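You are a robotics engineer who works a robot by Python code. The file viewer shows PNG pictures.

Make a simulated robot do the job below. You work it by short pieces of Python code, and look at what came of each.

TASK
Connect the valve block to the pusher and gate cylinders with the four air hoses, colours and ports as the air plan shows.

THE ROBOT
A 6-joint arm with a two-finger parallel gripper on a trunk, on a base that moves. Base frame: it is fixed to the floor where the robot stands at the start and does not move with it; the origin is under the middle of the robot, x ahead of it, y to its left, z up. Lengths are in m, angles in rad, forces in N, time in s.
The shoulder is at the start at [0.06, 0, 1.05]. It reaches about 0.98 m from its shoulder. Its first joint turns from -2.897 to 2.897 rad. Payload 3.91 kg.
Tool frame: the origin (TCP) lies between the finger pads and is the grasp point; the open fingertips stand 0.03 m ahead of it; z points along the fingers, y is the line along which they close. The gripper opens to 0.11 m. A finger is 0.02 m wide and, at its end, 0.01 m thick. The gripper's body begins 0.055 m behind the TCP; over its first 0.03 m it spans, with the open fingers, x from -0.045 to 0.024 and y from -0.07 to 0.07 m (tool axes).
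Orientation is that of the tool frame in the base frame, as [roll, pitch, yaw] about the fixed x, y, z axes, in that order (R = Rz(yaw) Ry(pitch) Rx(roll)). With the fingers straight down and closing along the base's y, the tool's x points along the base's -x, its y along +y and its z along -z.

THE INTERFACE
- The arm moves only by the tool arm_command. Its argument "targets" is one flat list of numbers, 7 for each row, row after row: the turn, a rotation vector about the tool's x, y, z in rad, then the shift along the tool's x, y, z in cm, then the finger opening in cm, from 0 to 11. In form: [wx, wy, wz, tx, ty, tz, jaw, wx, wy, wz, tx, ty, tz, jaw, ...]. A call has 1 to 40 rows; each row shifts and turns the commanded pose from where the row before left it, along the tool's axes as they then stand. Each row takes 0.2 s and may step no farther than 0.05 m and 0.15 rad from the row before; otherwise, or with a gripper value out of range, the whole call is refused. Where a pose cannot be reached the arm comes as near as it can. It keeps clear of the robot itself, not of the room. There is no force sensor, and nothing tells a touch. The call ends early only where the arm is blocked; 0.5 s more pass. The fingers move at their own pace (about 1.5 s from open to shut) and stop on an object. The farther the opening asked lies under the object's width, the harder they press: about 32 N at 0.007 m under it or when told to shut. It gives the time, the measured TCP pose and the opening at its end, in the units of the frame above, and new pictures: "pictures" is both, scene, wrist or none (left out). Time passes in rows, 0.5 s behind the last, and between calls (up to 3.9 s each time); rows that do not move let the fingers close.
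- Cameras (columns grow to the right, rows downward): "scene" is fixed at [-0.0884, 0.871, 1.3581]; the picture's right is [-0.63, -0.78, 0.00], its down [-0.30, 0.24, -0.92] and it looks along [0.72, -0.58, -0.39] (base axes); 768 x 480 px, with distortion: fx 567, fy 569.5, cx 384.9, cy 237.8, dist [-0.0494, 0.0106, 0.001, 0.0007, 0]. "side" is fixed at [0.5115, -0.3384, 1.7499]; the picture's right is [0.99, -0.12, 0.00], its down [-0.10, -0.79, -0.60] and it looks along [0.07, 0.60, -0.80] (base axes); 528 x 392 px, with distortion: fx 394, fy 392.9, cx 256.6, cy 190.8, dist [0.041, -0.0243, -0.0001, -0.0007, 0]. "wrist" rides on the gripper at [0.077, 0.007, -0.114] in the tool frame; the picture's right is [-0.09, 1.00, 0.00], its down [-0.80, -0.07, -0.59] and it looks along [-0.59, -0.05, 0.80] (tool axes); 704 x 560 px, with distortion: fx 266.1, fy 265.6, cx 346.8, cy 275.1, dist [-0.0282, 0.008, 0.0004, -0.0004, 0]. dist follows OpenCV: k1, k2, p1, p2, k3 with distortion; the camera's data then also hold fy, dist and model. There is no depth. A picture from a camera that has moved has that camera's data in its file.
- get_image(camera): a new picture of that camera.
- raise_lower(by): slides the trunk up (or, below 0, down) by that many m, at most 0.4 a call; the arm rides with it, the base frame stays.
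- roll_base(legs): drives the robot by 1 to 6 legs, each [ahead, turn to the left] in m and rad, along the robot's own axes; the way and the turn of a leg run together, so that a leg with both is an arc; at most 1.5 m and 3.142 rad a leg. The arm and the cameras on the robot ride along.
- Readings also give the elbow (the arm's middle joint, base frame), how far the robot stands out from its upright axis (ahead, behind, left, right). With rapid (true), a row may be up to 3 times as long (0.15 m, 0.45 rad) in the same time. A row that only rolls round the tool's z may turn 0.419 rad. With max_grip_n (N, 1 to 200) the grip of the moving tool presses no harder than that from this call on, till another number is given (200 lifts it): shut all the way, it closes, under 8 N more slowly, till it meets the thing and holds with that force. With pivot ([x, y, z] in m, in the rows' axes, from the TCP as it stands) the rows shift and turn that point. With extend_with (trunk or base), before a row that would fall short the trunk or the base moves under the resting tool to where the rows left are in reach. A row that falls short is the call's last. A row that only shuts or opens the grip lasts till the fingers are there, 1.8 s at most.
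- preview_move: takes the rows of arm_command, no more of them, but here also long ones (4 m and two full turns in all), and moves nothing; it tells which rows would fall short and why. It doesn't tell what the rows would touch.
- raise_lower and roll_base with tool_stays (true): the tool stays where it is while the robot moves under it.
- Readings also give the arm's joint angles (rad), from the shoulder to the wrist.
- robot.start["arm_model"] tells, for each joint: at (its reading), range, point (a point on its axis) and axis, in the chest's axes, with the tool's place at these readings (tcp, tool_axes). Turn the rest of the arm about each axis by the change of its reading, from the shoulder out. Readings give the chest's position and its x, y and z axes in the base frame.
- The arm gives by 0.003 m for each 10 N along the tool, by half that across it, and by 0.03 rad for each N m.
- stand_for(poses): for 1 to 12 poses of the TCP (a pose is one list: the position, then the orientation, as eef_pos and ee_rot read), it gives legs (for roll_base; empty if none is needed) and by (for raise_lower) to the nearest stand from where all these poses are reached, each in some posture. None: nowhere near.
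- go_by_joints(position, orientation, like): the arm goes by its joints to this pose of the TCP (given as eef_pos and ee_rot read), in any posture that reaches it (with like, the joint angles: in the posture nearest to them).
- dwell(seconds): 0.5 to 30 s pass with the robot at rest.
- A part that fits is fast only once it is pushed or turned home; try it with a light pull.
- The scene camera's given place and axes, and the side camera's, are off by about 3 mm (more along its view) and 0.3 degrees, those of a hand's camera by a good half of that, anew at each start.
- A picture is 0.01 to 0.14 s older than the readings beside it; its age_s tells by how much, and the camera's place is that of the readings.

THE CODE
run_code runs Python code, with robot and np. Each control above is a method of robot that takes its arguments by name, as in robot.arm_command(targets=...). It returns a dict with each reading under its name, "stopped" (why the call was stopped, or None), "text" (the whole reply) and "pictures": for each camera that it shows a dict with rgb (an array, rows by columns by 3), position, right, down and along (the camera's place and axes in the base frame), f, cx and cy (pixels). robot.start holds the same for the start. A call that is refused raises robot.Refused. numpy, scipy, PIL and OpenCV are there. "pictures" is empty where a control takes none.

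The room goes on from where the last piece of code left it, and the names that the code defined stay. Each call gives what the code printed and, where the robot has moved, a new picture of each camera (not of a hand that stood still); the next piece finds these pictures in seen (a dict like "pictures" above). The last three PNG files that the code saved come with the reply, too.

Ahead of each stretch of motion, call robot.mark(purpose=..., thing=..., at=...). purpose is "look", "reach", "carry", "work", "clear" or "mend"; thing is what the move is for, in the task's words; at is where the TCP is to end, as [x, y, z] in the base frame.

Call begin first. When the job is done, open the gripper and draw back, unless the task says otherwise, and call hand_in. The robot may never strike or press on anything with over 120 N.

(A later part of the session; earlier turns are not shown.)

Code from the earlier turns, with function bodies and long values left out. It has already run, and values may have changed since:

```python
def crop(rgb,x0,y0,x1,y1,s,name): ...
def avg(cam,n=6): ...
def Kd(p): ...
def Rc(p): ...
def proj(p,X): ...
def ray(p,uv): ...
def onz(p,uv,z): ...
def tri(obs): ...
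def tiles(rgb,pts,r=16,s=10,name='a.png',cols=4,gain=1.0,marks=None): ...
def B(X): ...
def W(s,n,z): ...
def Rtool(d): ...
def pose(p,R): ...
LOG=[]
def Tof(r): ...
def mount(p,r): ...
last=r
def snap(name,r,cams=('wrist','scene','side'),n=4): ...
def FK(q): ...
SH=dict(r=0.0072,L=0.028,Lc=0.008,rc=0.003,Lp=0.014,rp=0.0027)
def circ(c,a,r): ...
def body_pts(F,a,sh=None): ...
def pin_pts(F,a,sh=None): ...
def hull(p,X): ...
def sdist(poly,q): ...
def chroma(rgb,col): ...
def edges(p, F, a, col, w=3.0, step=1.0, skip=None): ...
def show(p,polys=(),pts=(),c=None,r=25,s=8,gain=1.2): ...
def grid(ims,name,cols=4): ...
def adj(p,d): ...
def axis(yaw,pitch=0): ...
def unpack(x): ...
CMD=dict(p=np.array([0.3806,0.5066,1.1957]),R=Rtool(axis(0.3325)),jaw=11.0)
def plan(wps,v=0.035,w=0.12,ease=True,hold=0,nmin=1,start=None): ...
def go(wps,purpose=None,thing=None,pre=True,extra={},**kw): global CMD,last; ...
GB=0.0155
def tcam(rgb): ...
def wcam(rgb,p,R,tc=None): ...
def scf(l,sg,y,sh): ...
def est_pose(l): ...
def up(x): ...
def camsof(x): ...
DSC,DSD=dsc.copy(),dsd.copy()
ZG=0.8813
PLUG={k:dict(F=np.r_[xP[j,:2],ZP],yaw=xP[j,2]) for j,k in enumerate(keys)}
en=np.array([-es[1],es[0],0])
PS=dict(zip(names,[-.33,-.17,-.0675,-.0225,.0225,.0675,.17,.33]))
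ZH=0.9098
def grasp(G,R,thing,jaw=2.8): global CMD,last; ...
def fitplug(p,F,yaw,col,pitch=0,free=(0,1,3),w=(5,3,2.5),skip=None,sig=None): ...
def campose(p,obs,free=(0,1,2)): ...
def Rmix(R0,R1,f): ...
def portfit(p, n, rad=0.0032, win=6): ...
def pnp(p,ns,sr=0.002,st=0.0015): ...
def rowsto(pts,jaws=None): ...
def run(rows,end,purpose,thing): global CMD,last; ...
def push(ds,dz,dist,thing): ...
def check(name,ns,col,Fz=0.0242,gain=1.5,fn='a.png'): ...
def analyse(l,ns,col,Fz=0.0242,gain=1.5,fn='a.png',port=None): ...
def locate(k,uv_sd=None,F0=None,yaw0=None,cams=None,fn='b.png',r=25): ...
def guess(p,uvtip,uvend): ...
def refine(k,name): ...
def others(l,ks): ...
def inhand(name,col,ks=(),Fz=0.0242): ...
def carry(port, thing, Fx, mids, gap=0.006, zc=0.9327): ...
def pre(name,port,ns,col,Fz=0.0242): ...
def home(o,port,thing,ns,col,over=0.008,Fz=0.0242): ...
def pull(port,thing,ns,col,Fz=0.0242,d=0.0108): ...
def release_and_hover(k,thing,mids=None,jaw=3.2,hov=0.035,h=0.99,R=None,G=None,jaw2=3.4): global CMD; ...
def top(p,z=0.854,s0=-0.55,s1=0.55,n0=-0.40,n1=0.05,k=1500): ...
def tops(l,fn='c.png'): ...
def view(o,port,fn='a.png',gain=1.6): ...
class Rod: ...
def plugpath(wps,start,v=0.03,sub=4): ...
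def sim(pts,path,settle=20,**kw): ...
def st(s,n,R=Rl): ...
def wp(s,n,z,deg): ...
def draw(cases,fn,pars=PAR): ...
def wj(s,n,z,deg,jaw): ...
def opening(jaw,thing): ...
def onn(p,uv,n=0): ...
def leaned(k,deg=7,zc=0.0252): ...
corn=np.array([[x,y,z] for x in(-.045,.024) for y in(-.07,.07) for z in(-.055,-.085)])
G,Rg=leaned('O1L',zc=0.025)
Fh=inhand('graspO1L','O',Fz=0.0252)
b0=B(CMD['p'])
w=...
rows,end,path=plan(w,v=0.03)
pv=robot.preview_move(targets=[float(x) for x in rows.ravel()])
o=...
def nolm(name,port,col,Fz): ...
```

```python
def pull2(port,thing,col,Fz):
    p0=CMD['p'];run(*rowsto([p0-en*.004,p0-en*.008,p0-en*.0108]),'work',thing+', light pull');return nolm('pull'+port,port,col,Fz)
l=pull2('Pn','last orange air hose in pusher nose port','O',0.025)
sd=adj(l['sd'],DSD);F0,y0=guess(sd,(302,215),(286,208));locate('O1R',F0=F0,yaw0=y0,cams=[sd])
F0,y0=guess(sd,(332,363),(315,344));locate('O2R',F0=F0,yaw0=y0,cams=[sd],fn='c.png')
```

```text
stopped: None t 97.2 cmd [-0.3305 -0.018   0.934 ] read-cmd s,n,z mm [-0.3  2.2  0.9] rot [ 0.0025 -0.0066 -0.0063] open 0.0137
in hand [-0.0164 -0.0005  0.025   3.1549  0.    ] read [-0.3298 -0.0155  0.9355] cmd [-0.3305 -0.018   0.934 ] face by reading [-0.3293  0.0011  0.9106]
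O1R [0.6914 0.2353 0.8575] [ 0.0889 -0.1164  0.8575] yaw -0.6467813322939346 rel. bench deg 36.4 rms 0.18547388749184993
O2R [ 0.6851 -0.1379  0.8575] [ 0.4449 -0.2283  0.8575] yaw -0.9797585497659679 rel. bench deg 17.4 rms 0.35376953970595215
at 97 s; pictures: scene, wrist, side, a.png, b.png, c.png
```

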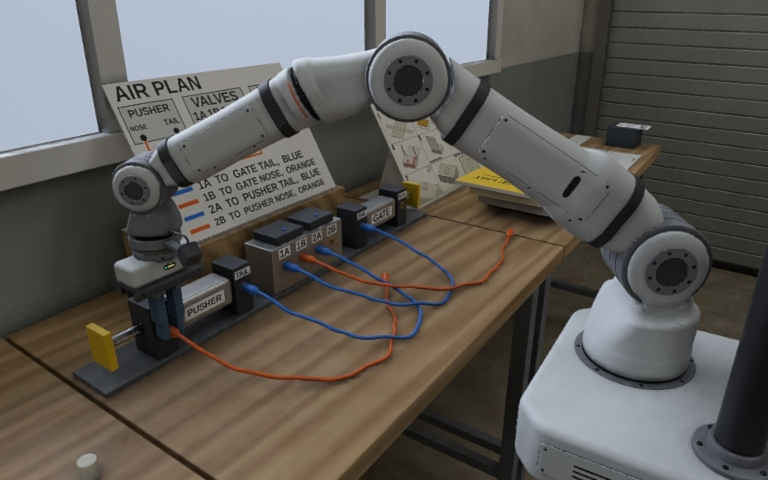

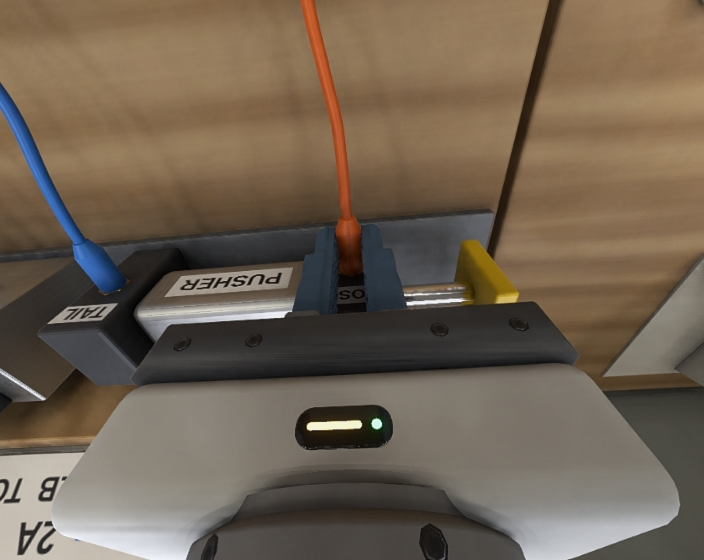

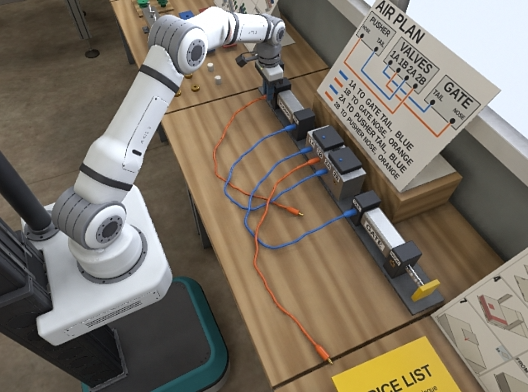

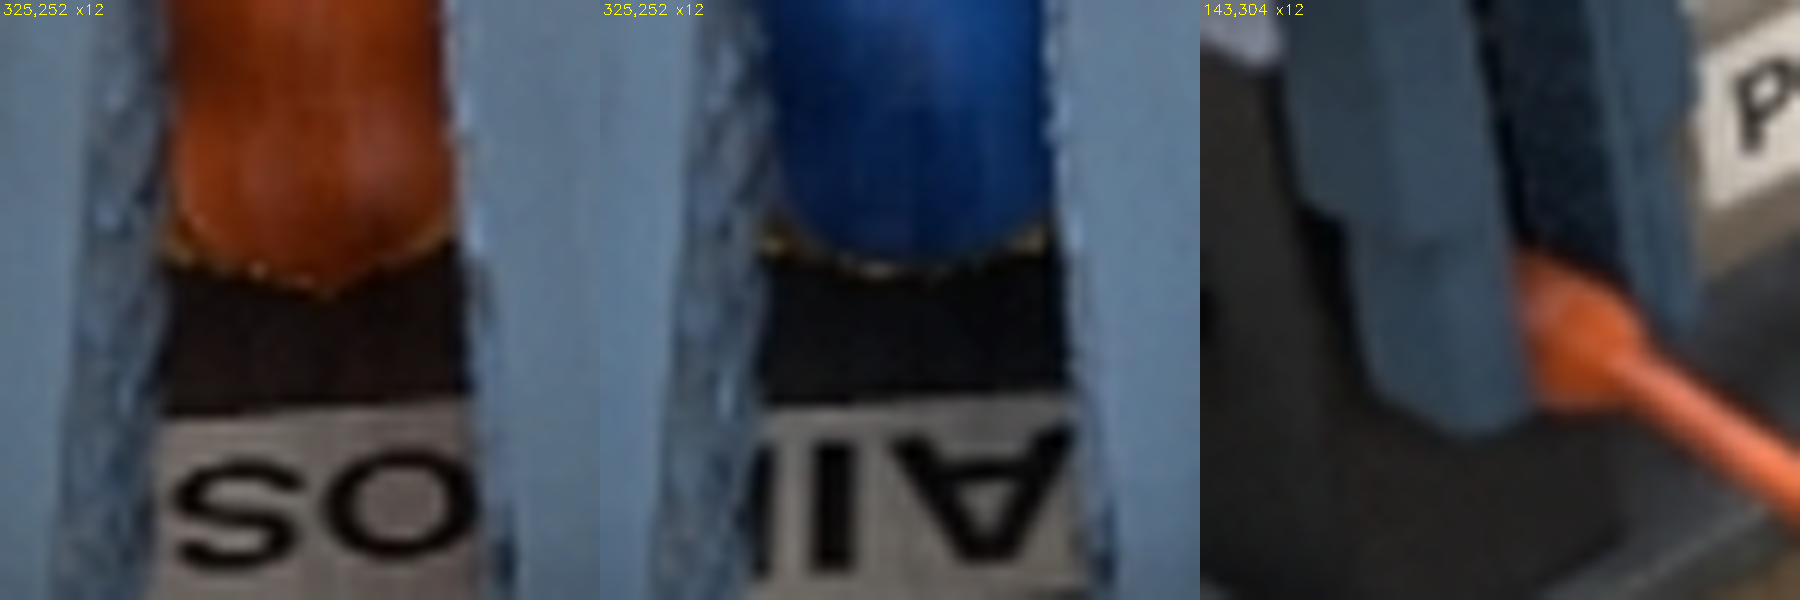

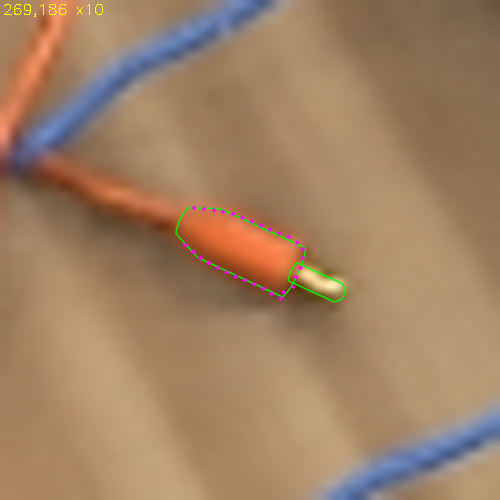

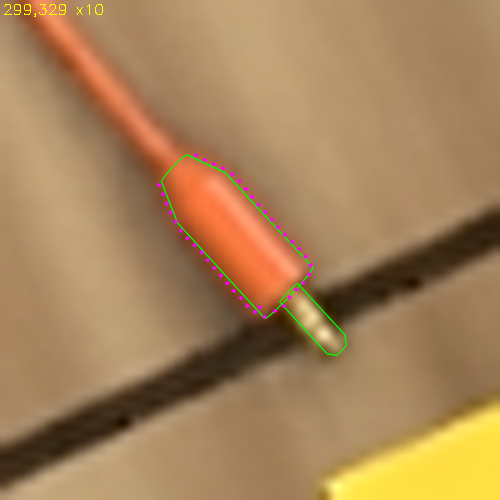

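```python
r=release_and_hover('O1R',('last orange air hose in pusher nose port','last orange air hose, right plug'),jaw=3.0,jaw2=2.8,mids=[(-0.22,-0.075,0.985,.3),(0.05,-0.122,0.962,.92)])
l=refine('O1R','hoverO1R')
```

```text
stopped: None t 97.7 cmd [-0.3305 -0.018   0.934 ] read-cmd s,n,z mm [-0.8 -0.7  0.2] rot [-0.0036 -0.0042 -0.0053] open 0.0296
preview: every row is in reach
15 rows; stopped: None t 101.3 cmd [0.679  0.2446 0.9163] read-cmd mm [-1.8229  0.0041 -0.4   ] rot [ 0.0019 -0.0002  0.0022] open 0.0291 q [0.15, 0.464, 0.0, 2.016, 0.005, 0.66, 0.826] chest z 1.0497
O1R [0.6934 0.2363 0.8575] [ 0.0885 -0.1141  0.8575] yaw -0.620199142609124 rel. bench deg 38.0 rms 0.21285636070664765
change mm [2.0262 1.0309 0.    ] yaw 0.02658218968481063 read-cmd [-0.5798 -0.8809  0.1871]
at 101 s; pictures: scene, wrist, side, b.png
```

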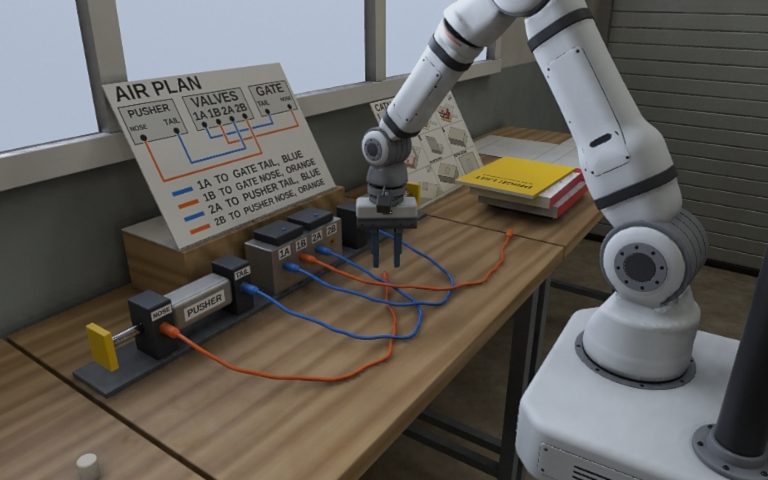

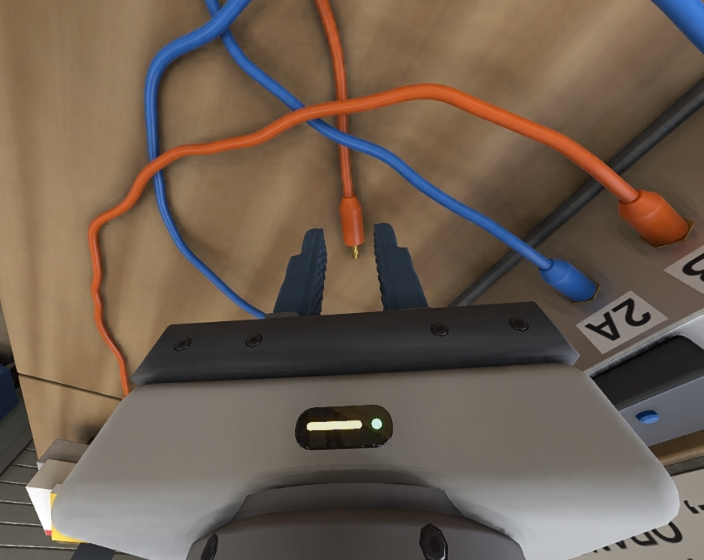

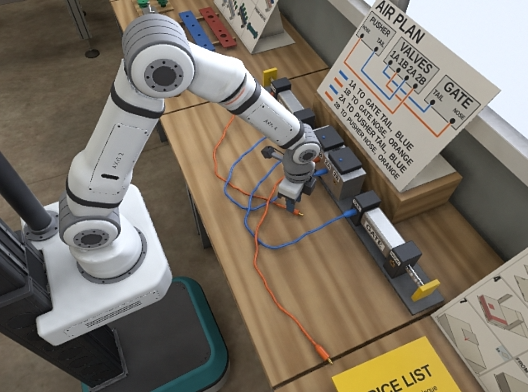

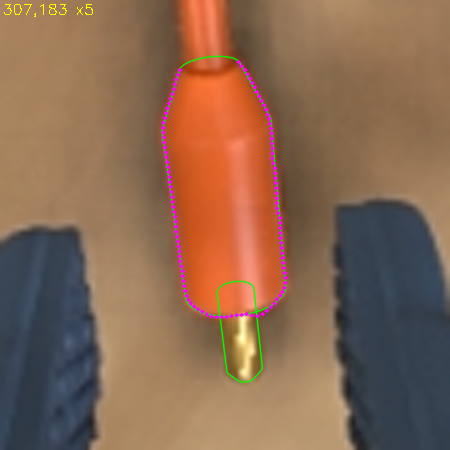

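```python
a=axis(PLUG['O1R']['yaw']);G=PLUG['O1R']['F']-a*GB;G[2]=ZG-0.0003
grasp(G,Rtool(a),'last orange air hose, right plug',jaw=2.6)
Fh=inhand('graspO1R','O',Fz=0.024)
```

```text
stopped: None cmd [0.6808 0.2453 0.881 ] read-cmd mm [-1.2052  1.0053  0.1   ] rot [-0.004  -0.0045 -0.0004] open 0.0136
in hand [-0.016  -0.0001  0.024   3.1384  0.    ] 0.28044530706803633 read-cmd [-0.8074  0.0862  0.0875]
at 103 s; pictures: scene, wrist, side, a.png
```

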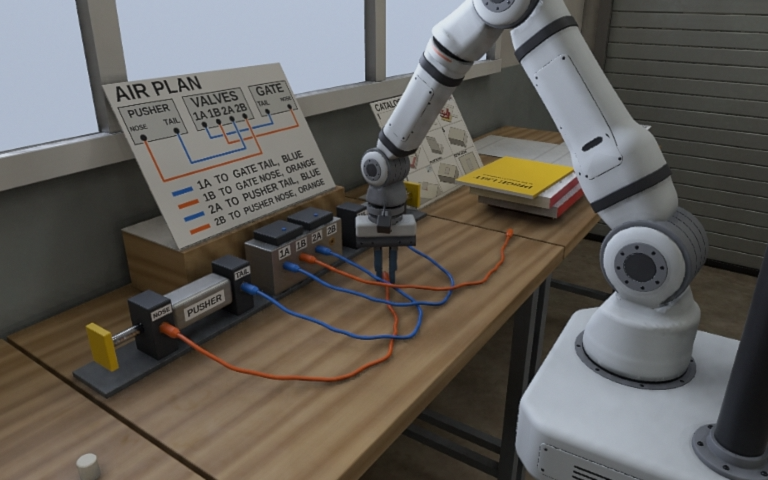

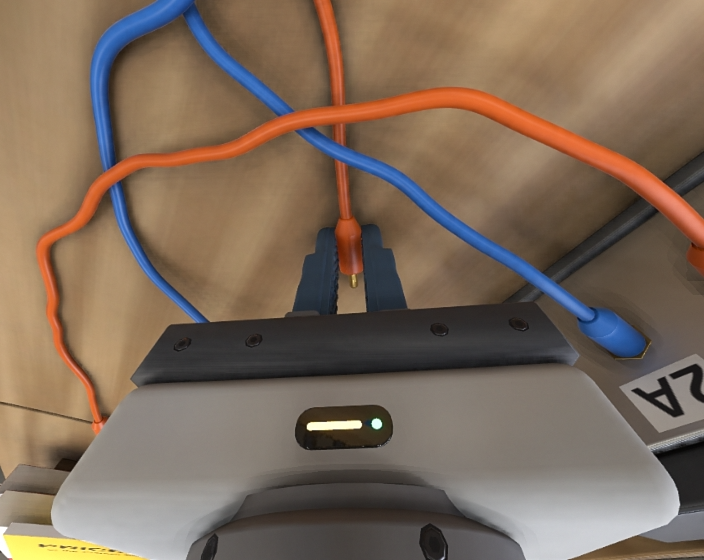

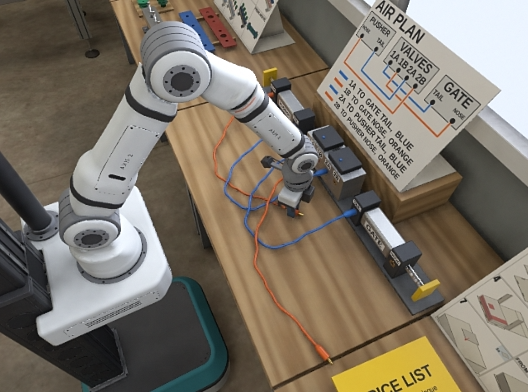

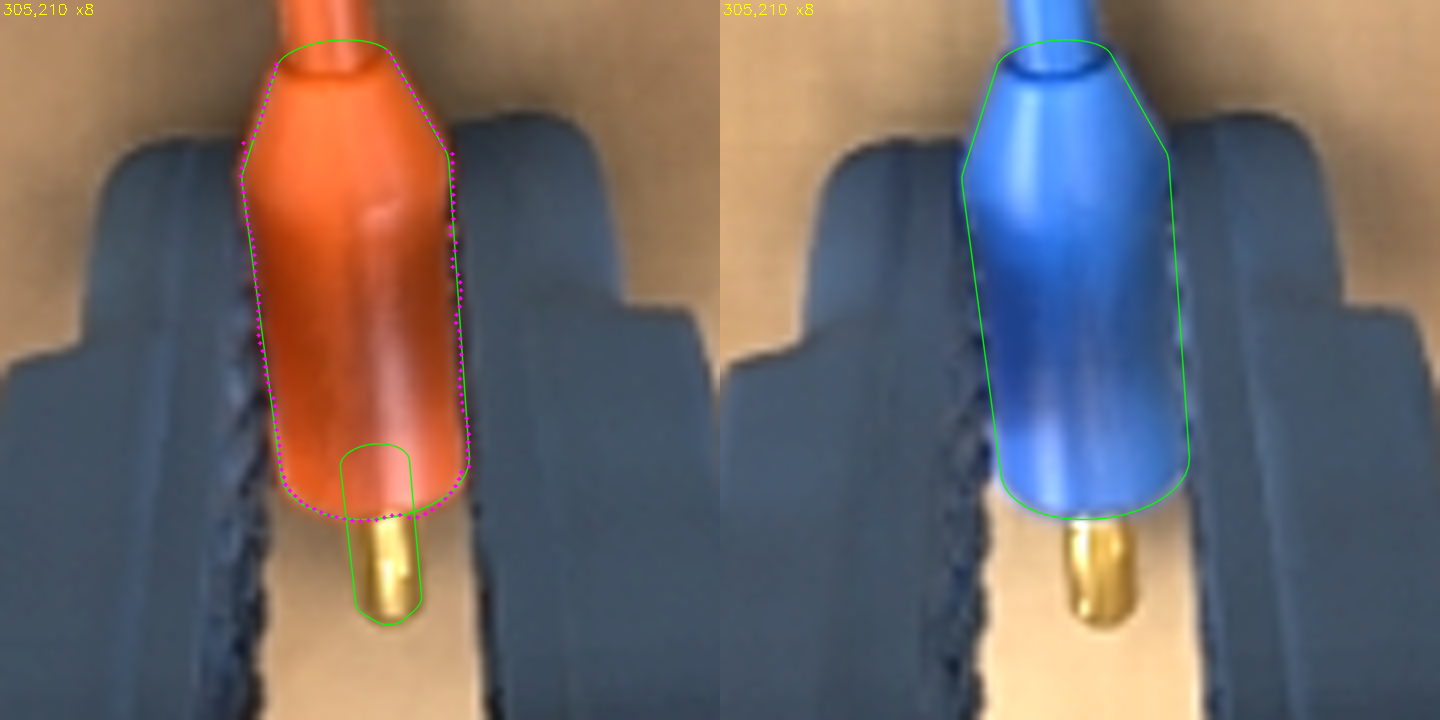

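```python
r=go([wp(.077,-.113,.902,47),wp(.072,-.078,.928,77),wp(.0675,-.053,.933,90),wp(.0675,-0.021+Fh[0]+0.001,.9329,90)],'carry','last orange air hose to valve port 2B',v=0.025)
o=pre('pre2B','2B',['2B','Gn'],'O',Fz=0.024);tops(o['l'])
```

```text
preview: every row is in reach
11 rows; stopped: None t 105.8 cmd [0.7624 0.2786 0.9329] read-cmd mm [-0.0532  0.1184  1.1   ] rot [ 0.0003  0.0011 -0.0043] open 0.0136 q [0.117, 0.602, 0.0, 1.7, 0.0, 0.84, -0.068] chest z 1.0497
plug in hand [-0.016  -0.0002  0.024   3.1432  0.    ] 0.45 | pnp res [ 0.02  0.04 -0.01 -0.05] tool rot about s,n,z [-0.0008  0.     -0.0041]
tool [ 0.0678 -0.0369  0.9342] cmd [ 0.0675 -0.036   0.9329] read [ 0.0689 -0.0362  0.9343]
plug face [ 0.068  -0.021   0.9101] pin tip [ 0.0681 -0.006   0.9101]
tip error mm s,n,z [ 0.4075 -5.9658  0.3284]
at 106 s; pictures: scene, wrist, side, a.png, c.png
```

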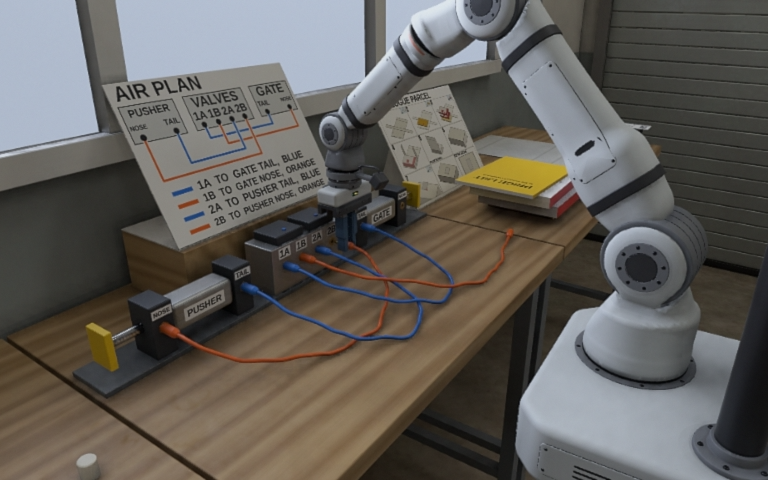

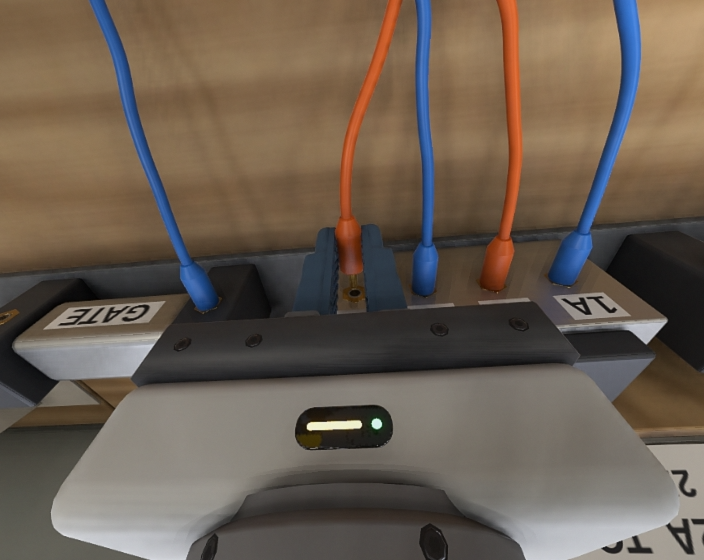

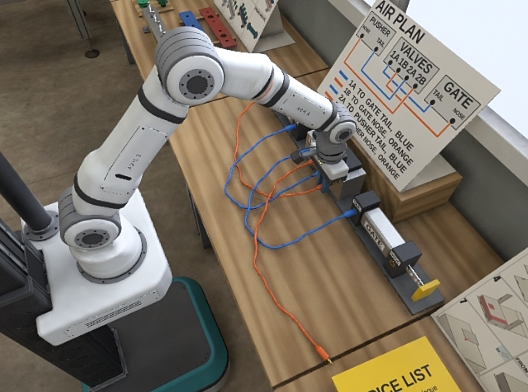

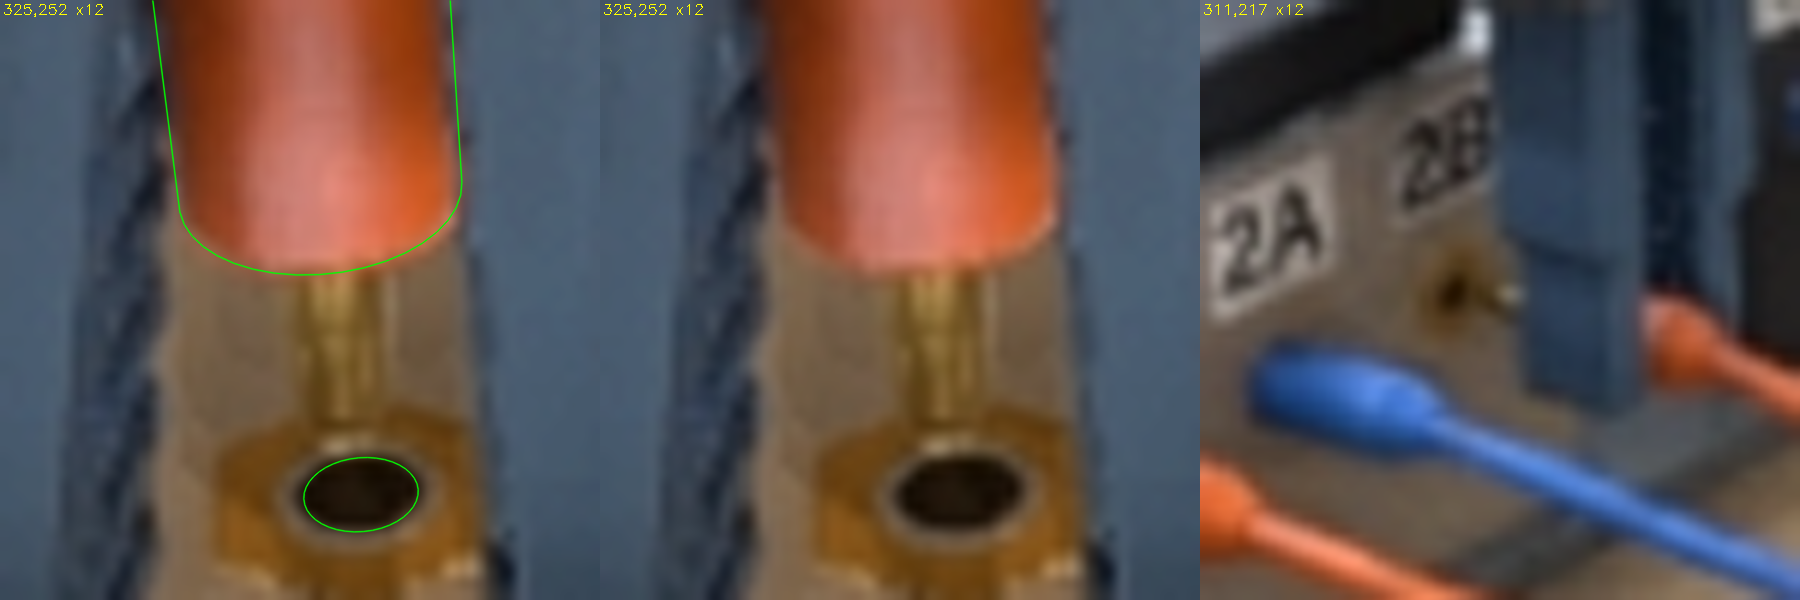

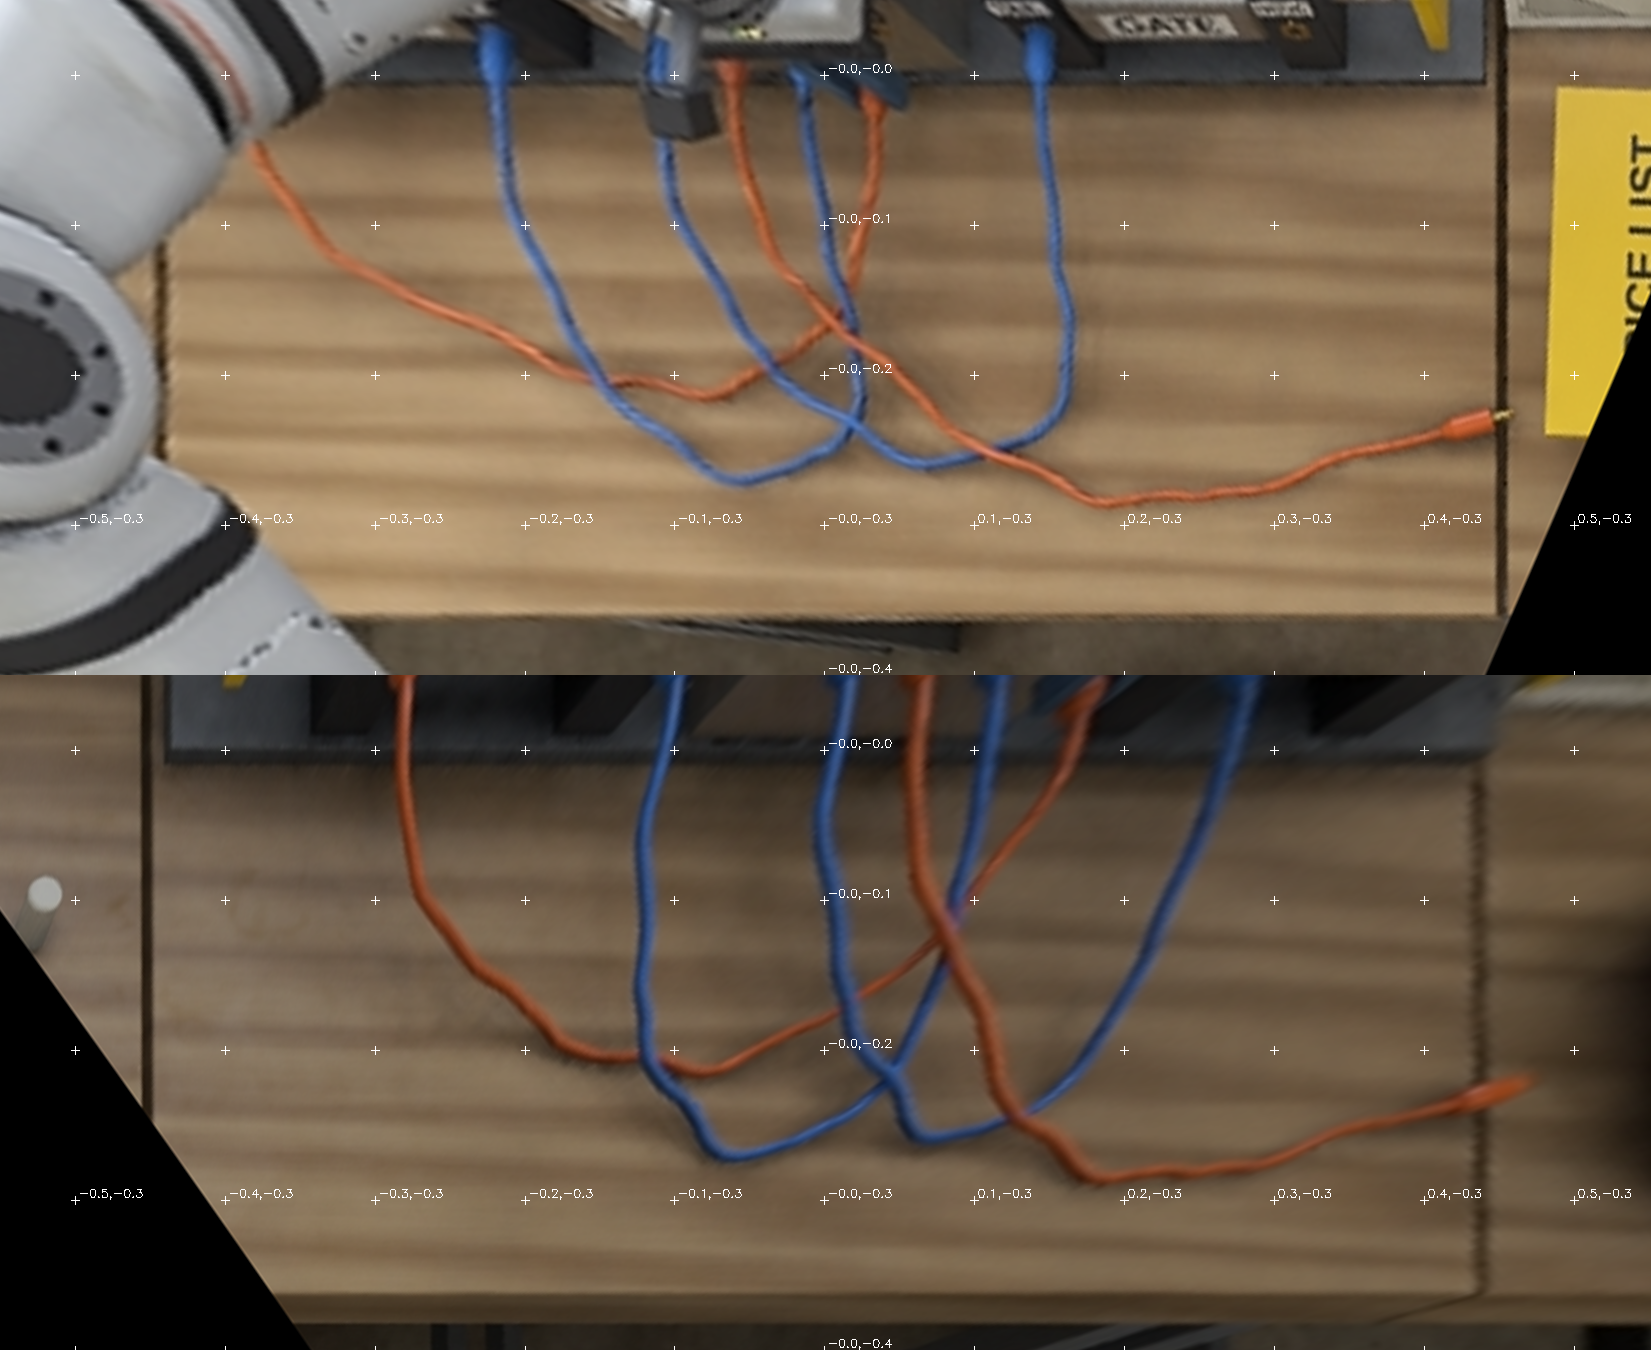

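```python
lg=[m_ for m_ in LOG if m_['name']=='graspO1R'][0];l=o['l'];sc=adj(l['sc'],DSC)
Fw=o['t']+o['R']@o['F'];aw=o['R']@o['a']
grid([show(tcam(lg['wr']['rgb']),[],[],(350,252),r=42,s=7,gain=1.5),show(tcam(l['wr']['rgb']),[],[],(350,252),r=42,s=7,gain=1.5),show(sc,[hull(sc,body_pts(Fw,aw)),hull(sc,pin_pts(Fw,aw))],proj(sc,W(PS['2B'],0,ZH)),proj(sc,Fw)[0]+[4,0],r=14,s=21,gain=1.8)],'a.png',3)
```

```text
at 106 s; pictures: a.png
```

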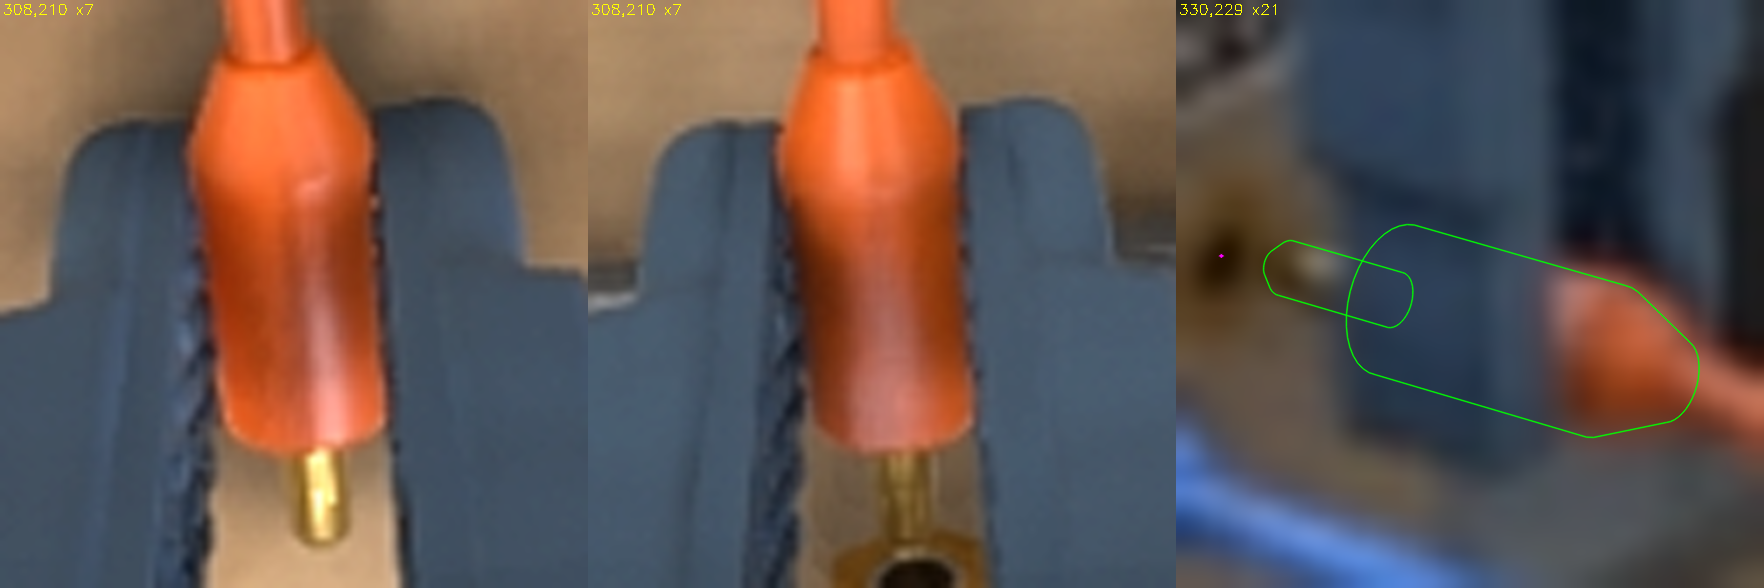

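```python
push(-0.0004,-0.0005,-o['err'][1]+SH['Lp']+0.0005+0.008,'last orange air hose into valve port 2B')
def nolm(name,port,col,Fz,refname='inPt'):
    l=snap(name,last);pt=tcam(l['wr']['rgb'])
    x_,q,e=fitplug(pt,np.array([-GB,0,Fz]),np.pi,col);F,a=x_[:3],axis(x_[3],x_[4]);t,R=est_pose(l)
    print('in hand',x_,'read',B(t),'cmd',B(CMD['p']),'face by reading',B(t+R@F))
    ref=[m_ for m_ in LOG if m_['name']==refname][0];sc=adj(l['sc'],DSC)
    grid([show(pt,[],[],(350,277),r=25,s=12,gain=2.),show(tcam(ref['wr']['rgb']),[],[],(350,277),r=25,s=12,gain=2.),show(sc,[],[],proj(sc,W(PS[port],-0.01,ZH))[0],r=25,s=12,gain=1.8)],'a.png',3)
    return l
lin=nolm('in2B','2B','O',0.024,'in1B')
```

```text
stopped: None t 107.9 cmd [ 0.0671 -0.0066  0.9324] read-cmd s,n,z mm [ 0.6 -7.   0.6] rot [-0.0037  0.0146 -0.0053] open 0.0136
in hand [-0.0159 -0.0004  0.024   3.1505  0.    ] read [ 0.0685 -0.0134  0.9335] cmd [ 0.0671 -0.0066  0.9324] face by reading [0.069  0.0021 0.9092]
at 108 s; pictures: scene, wrist, side, a.png
```

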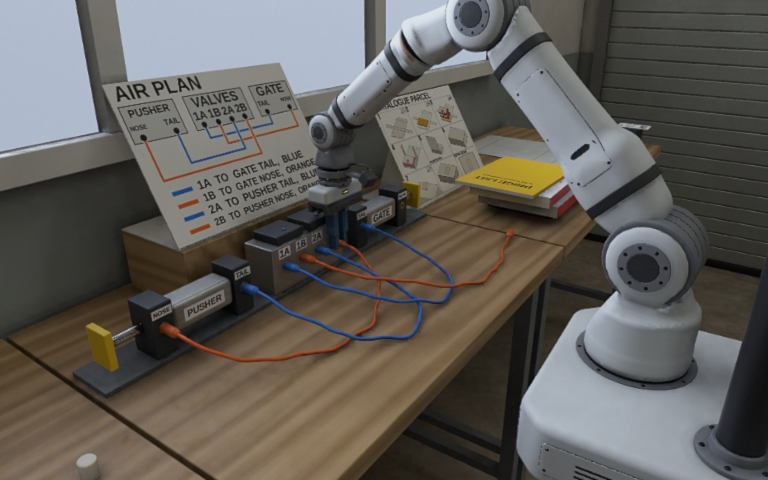

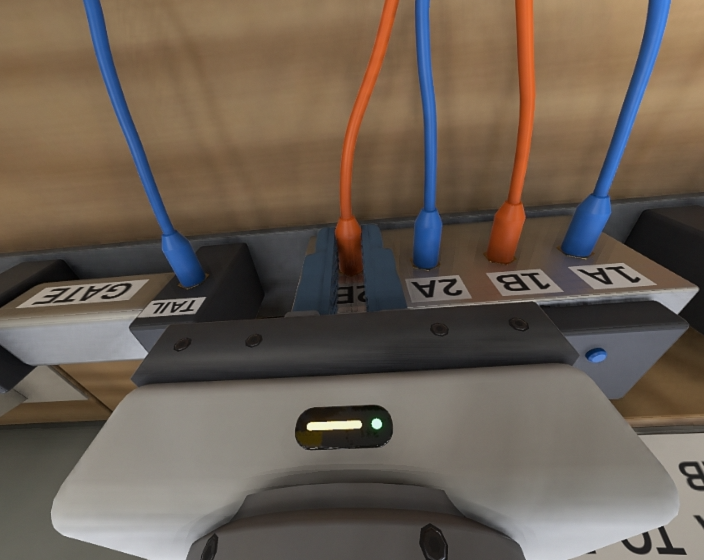

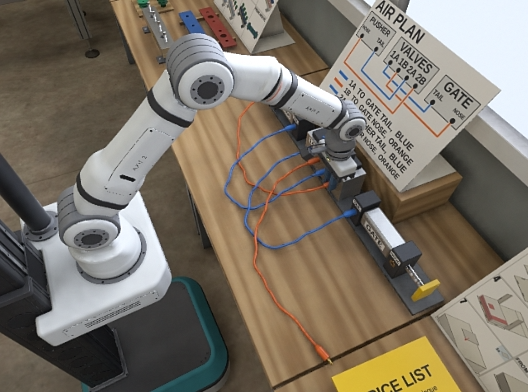

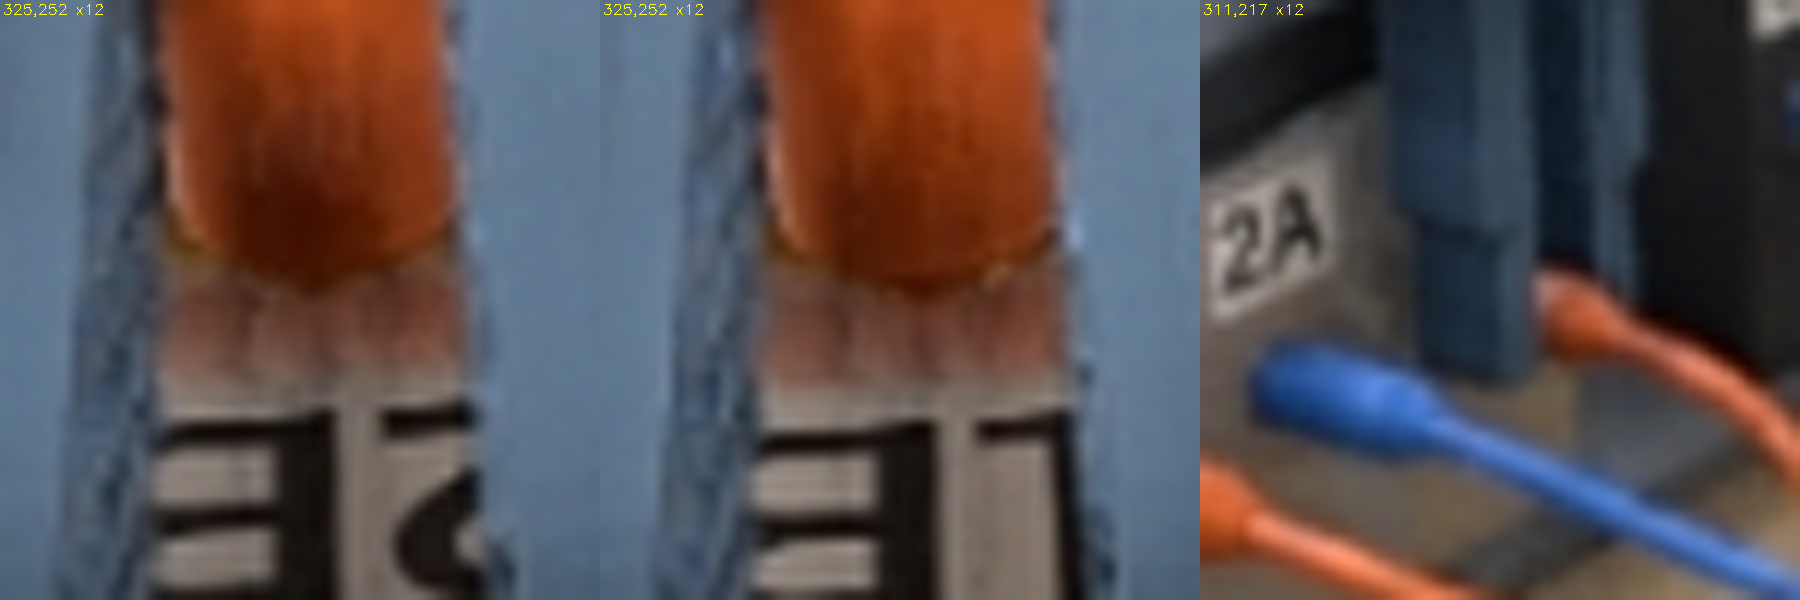

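```python
p0=CMD['p'];run(*rowsto([p0-en*.004,p0-en*.008,p0-en*.0108]),'work','last orange air hose in valve port 2B, light pull')
l=nolm('pull2B','2B','O',0.024,'pull1B');sd=adj(l['sd'],DSD);sc=adj(l['sc'],DSC)
locate('O2R',cams=[sd,sc])
a=axis(PLUG['O2R']['yaw']);G=PLUG['O2R']['F']-a*GB;G[2]=ZG;print(B(G+corn@Rtool(a).T))
grid([show(sc,[],[],(510,195),r=70,s=6),show(sd,[],[],(380,350),r=70,s=6)],'c.png',2)
```

```text
stopped: None t 108.7 cmd [ 0.0671 -0.0174  0.9324] read-cmd s,n,z mm [0.6 3.3 0.1] rot [ 0.0008 -0.005  -0.0043] open 0.0136
in hand [-0.0159 -0.0003  0.024   3.1482  0.    ] read [ 0.069  -0.0144  0.9333] cmd [ 0.0671 -0.0174  0.9324] face by reading [0.0695 0.0016 0.9094]
O2R [ 0.6845 -0.1382  0.8575] [ 0.445  -0.229   0.8575] yaw -0.9887156527397282 rel. bench deg 16.9 rms 0.385720662961687
[[ 0.4935 -0.2875  0.9363]
 [ 0.4935 -0.2875  0.9663]
 [ 0.4529 -0.1535  0.9363]
 [ 0.4529 -0.1535  0.9663]
 [ 0.4275 -0.3075  0.9363]
 [ 0.4275 -0.3075  0.9663]
 [ 0.3869 -0.1735  0.9363]
 [ 0.3869 -0.1735  0.9663]]
at 109 s; pictures: scene, wrist, side, a.png, b.png, c.png
```

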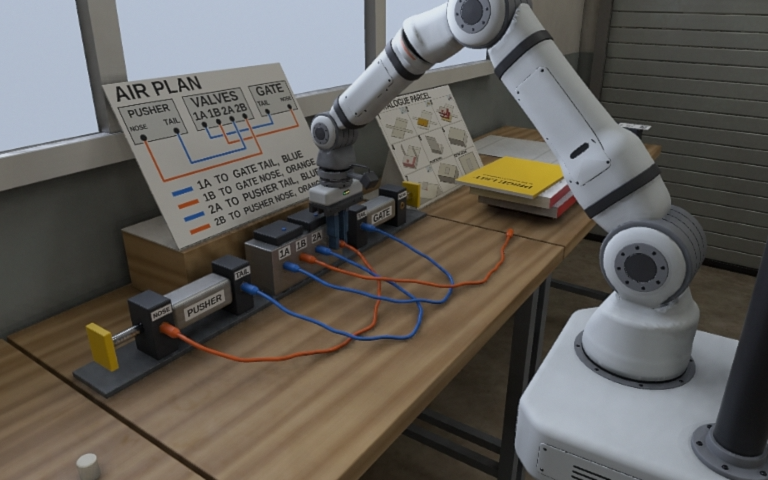

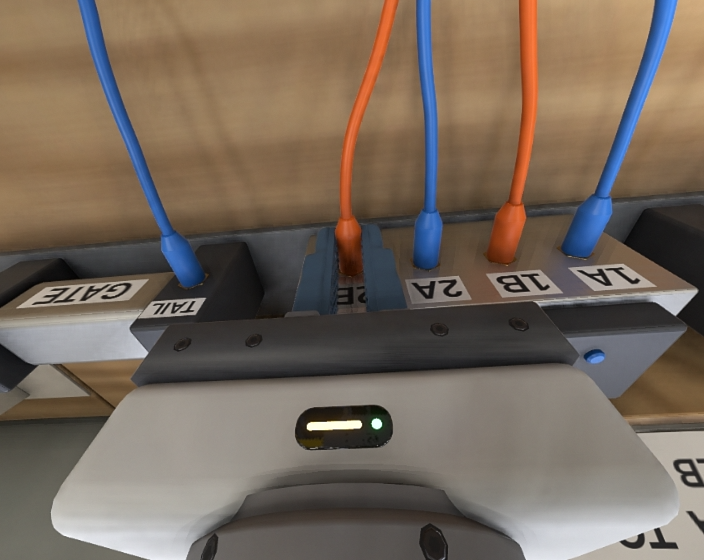

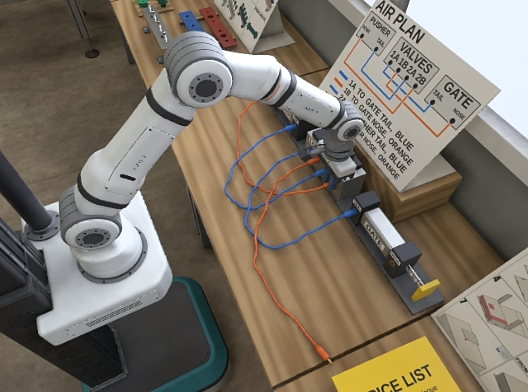

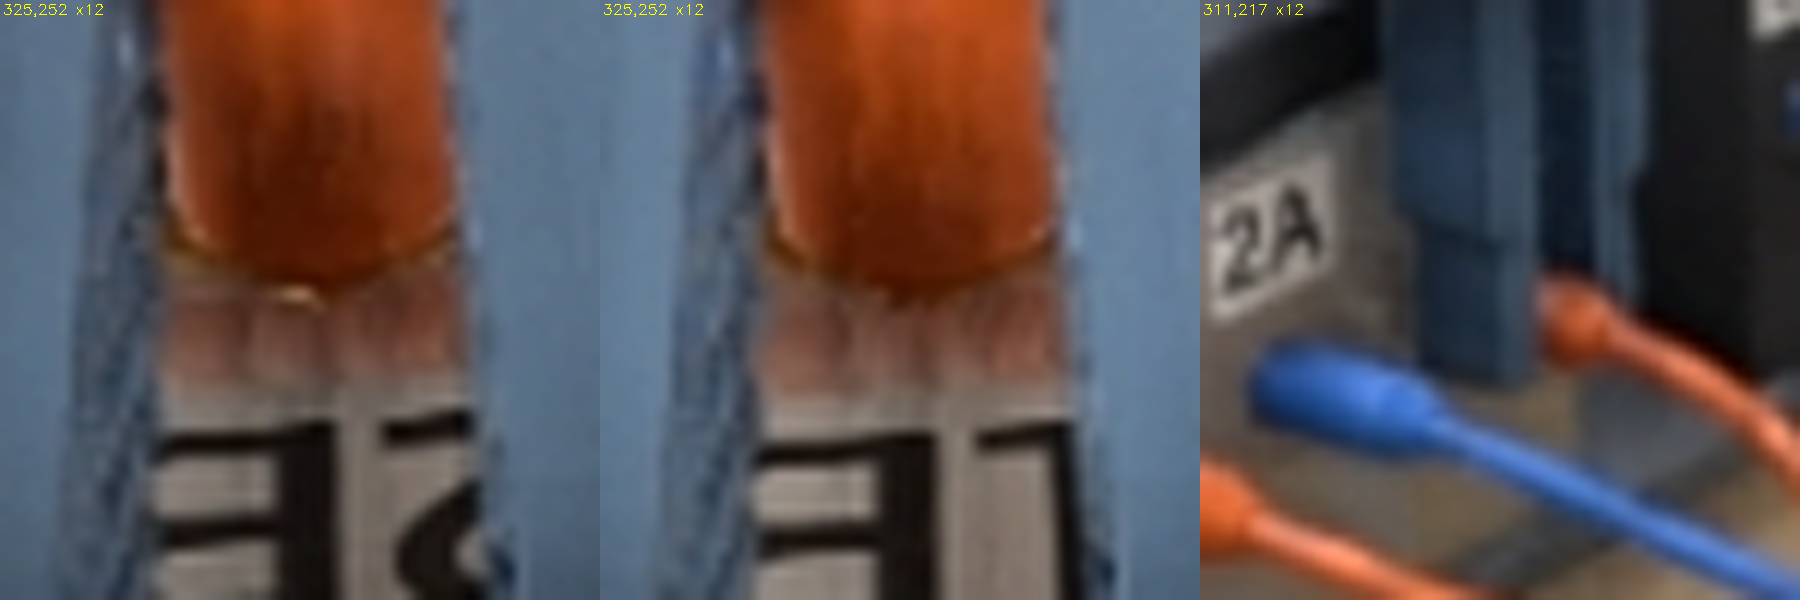

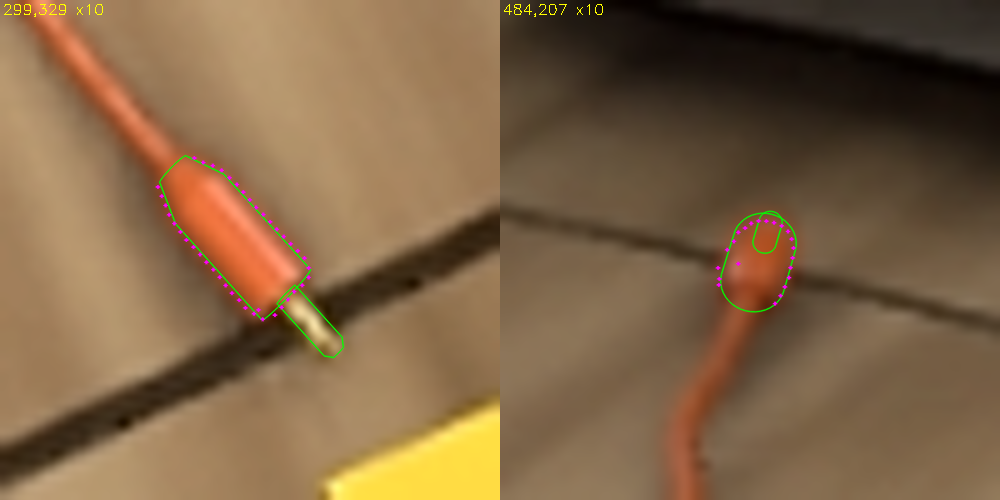

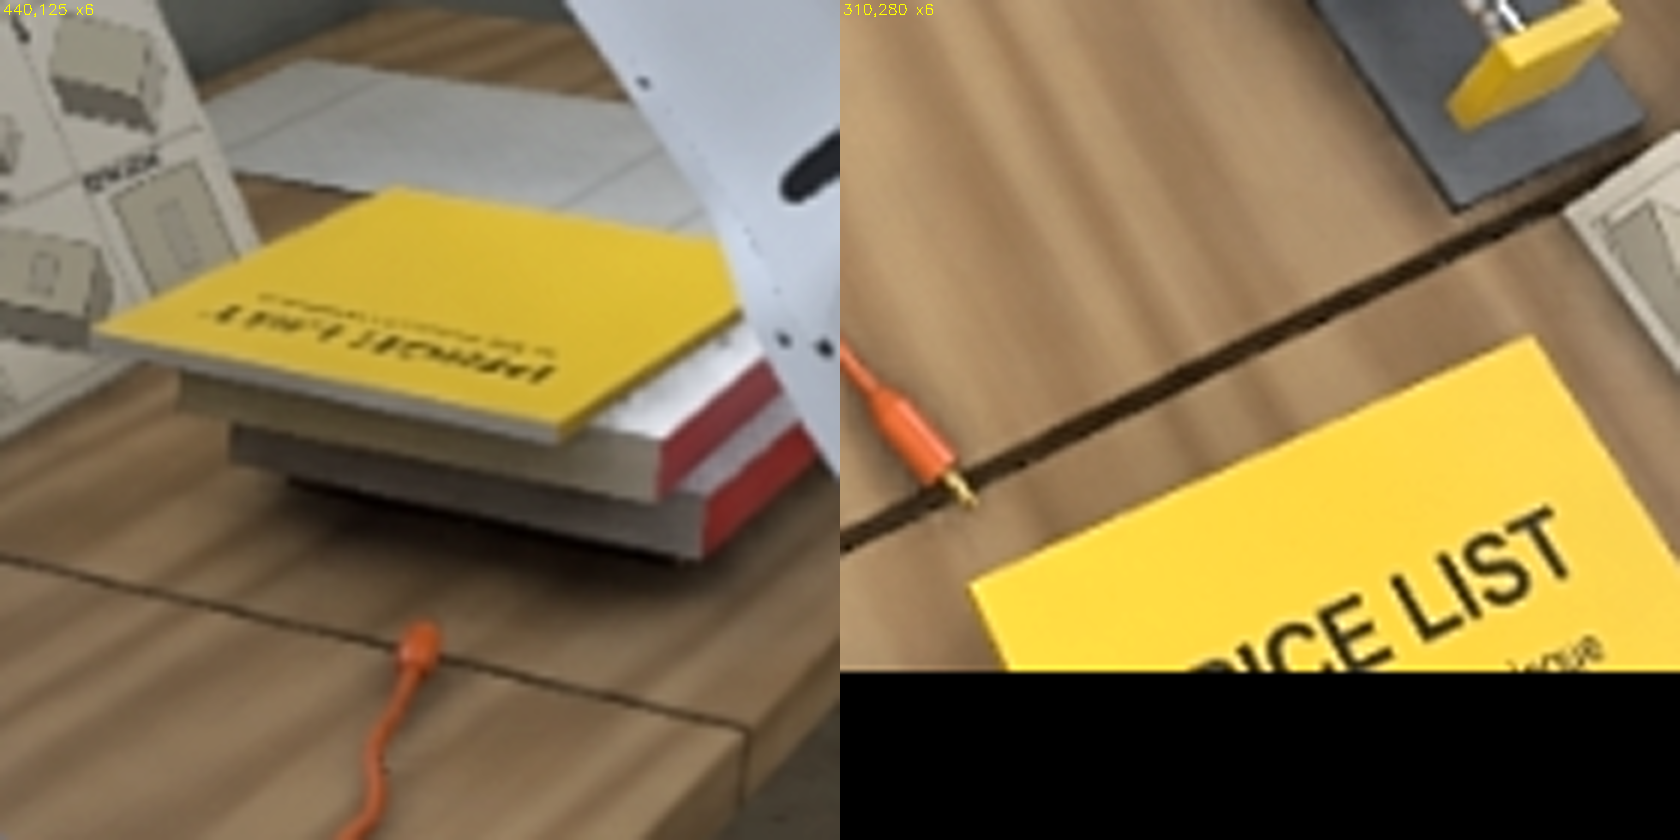

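```python
for a_,b_ in [((533,195.8),(331.2,376.8)),((455.5,179.2),(424.8,335.3))]:
    X,e=tri([(sc,a_),(sd,b_)]);print('book corner',B(X),e)
r=release_and_hover('O2R',('last orange air hose in valve port 2B','first orange air hose, right plug'),jaw=3.0,jaw2=3.0,mids=[(0.17,-0.085,0.985,.3),(0.375,-0.21,0.955,.88)])
l=refine('O2R','hoverO2R')
a=axis(PLUG['O2R']['yaw']);G=PLUG['O2R']['F']-a*GB;G[2]=ZG;print(B(G+corn@Rtool(a).T)[[0,2]])
sd=adj(l['sd'],DSD);sc=adj(l['sc'],DSC);cw=CMD['p']+corn@CMD['R'].T
grid([show(sc,[],proj(sc,cw),(515,190),r=60,s=7),show(sd,[],proj(sd,cw),(325,350),r=60,s=7)],'c.png',2)
```

```text
book corner [ 0.4904 -0.2594  0.9375] [array([-0.32, -0.12]), array([-0.3 ,  0.29])]
book corner [ 0.4979 -0.0511  0.9396] [array([-0.33, -0.2 ]), array([-0.33,  0.37])]
stopped: None t 109.8 cmd [ 0.0671 -0.0174  0.9324] read-cmd s,n,z mm [ 0.4 -1.   1.5] rot [-0.0044 -0.0013 -0.0033] open 0.0307
preview: every row is in reach
14 rows; stopped: None t 113.2 cmd [ 0.6759 -0.1252  0.9163] read-cmd mm [-1.4376  0.1363  3.7   ] rot [-0.0028 -0.0049 -0.0019] open 0.0307 q [0.887, 0.585, 0.0, 1.785, 0.002, 0.766, 0.438] chest z 1.0501
O2R [ 0.6856 -0.1374  0.8575] [ 0.4446 -0.2277  0.8575] yaw -0.999591699921603 rel. bench deg 16.2 rms 0.3982338444597928
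change mm [1.171  0.7912 0.    ] yaw -0.010876047181874848 read-cmd [-1.1861 -0.6483  3.7556]
[[ 0.4925 -0.2866  0.9363]
 [ 0.4533 -0.1522  0.9363]]
at 113 s; pictures: scene, wrist, side, b.png, c.png
```

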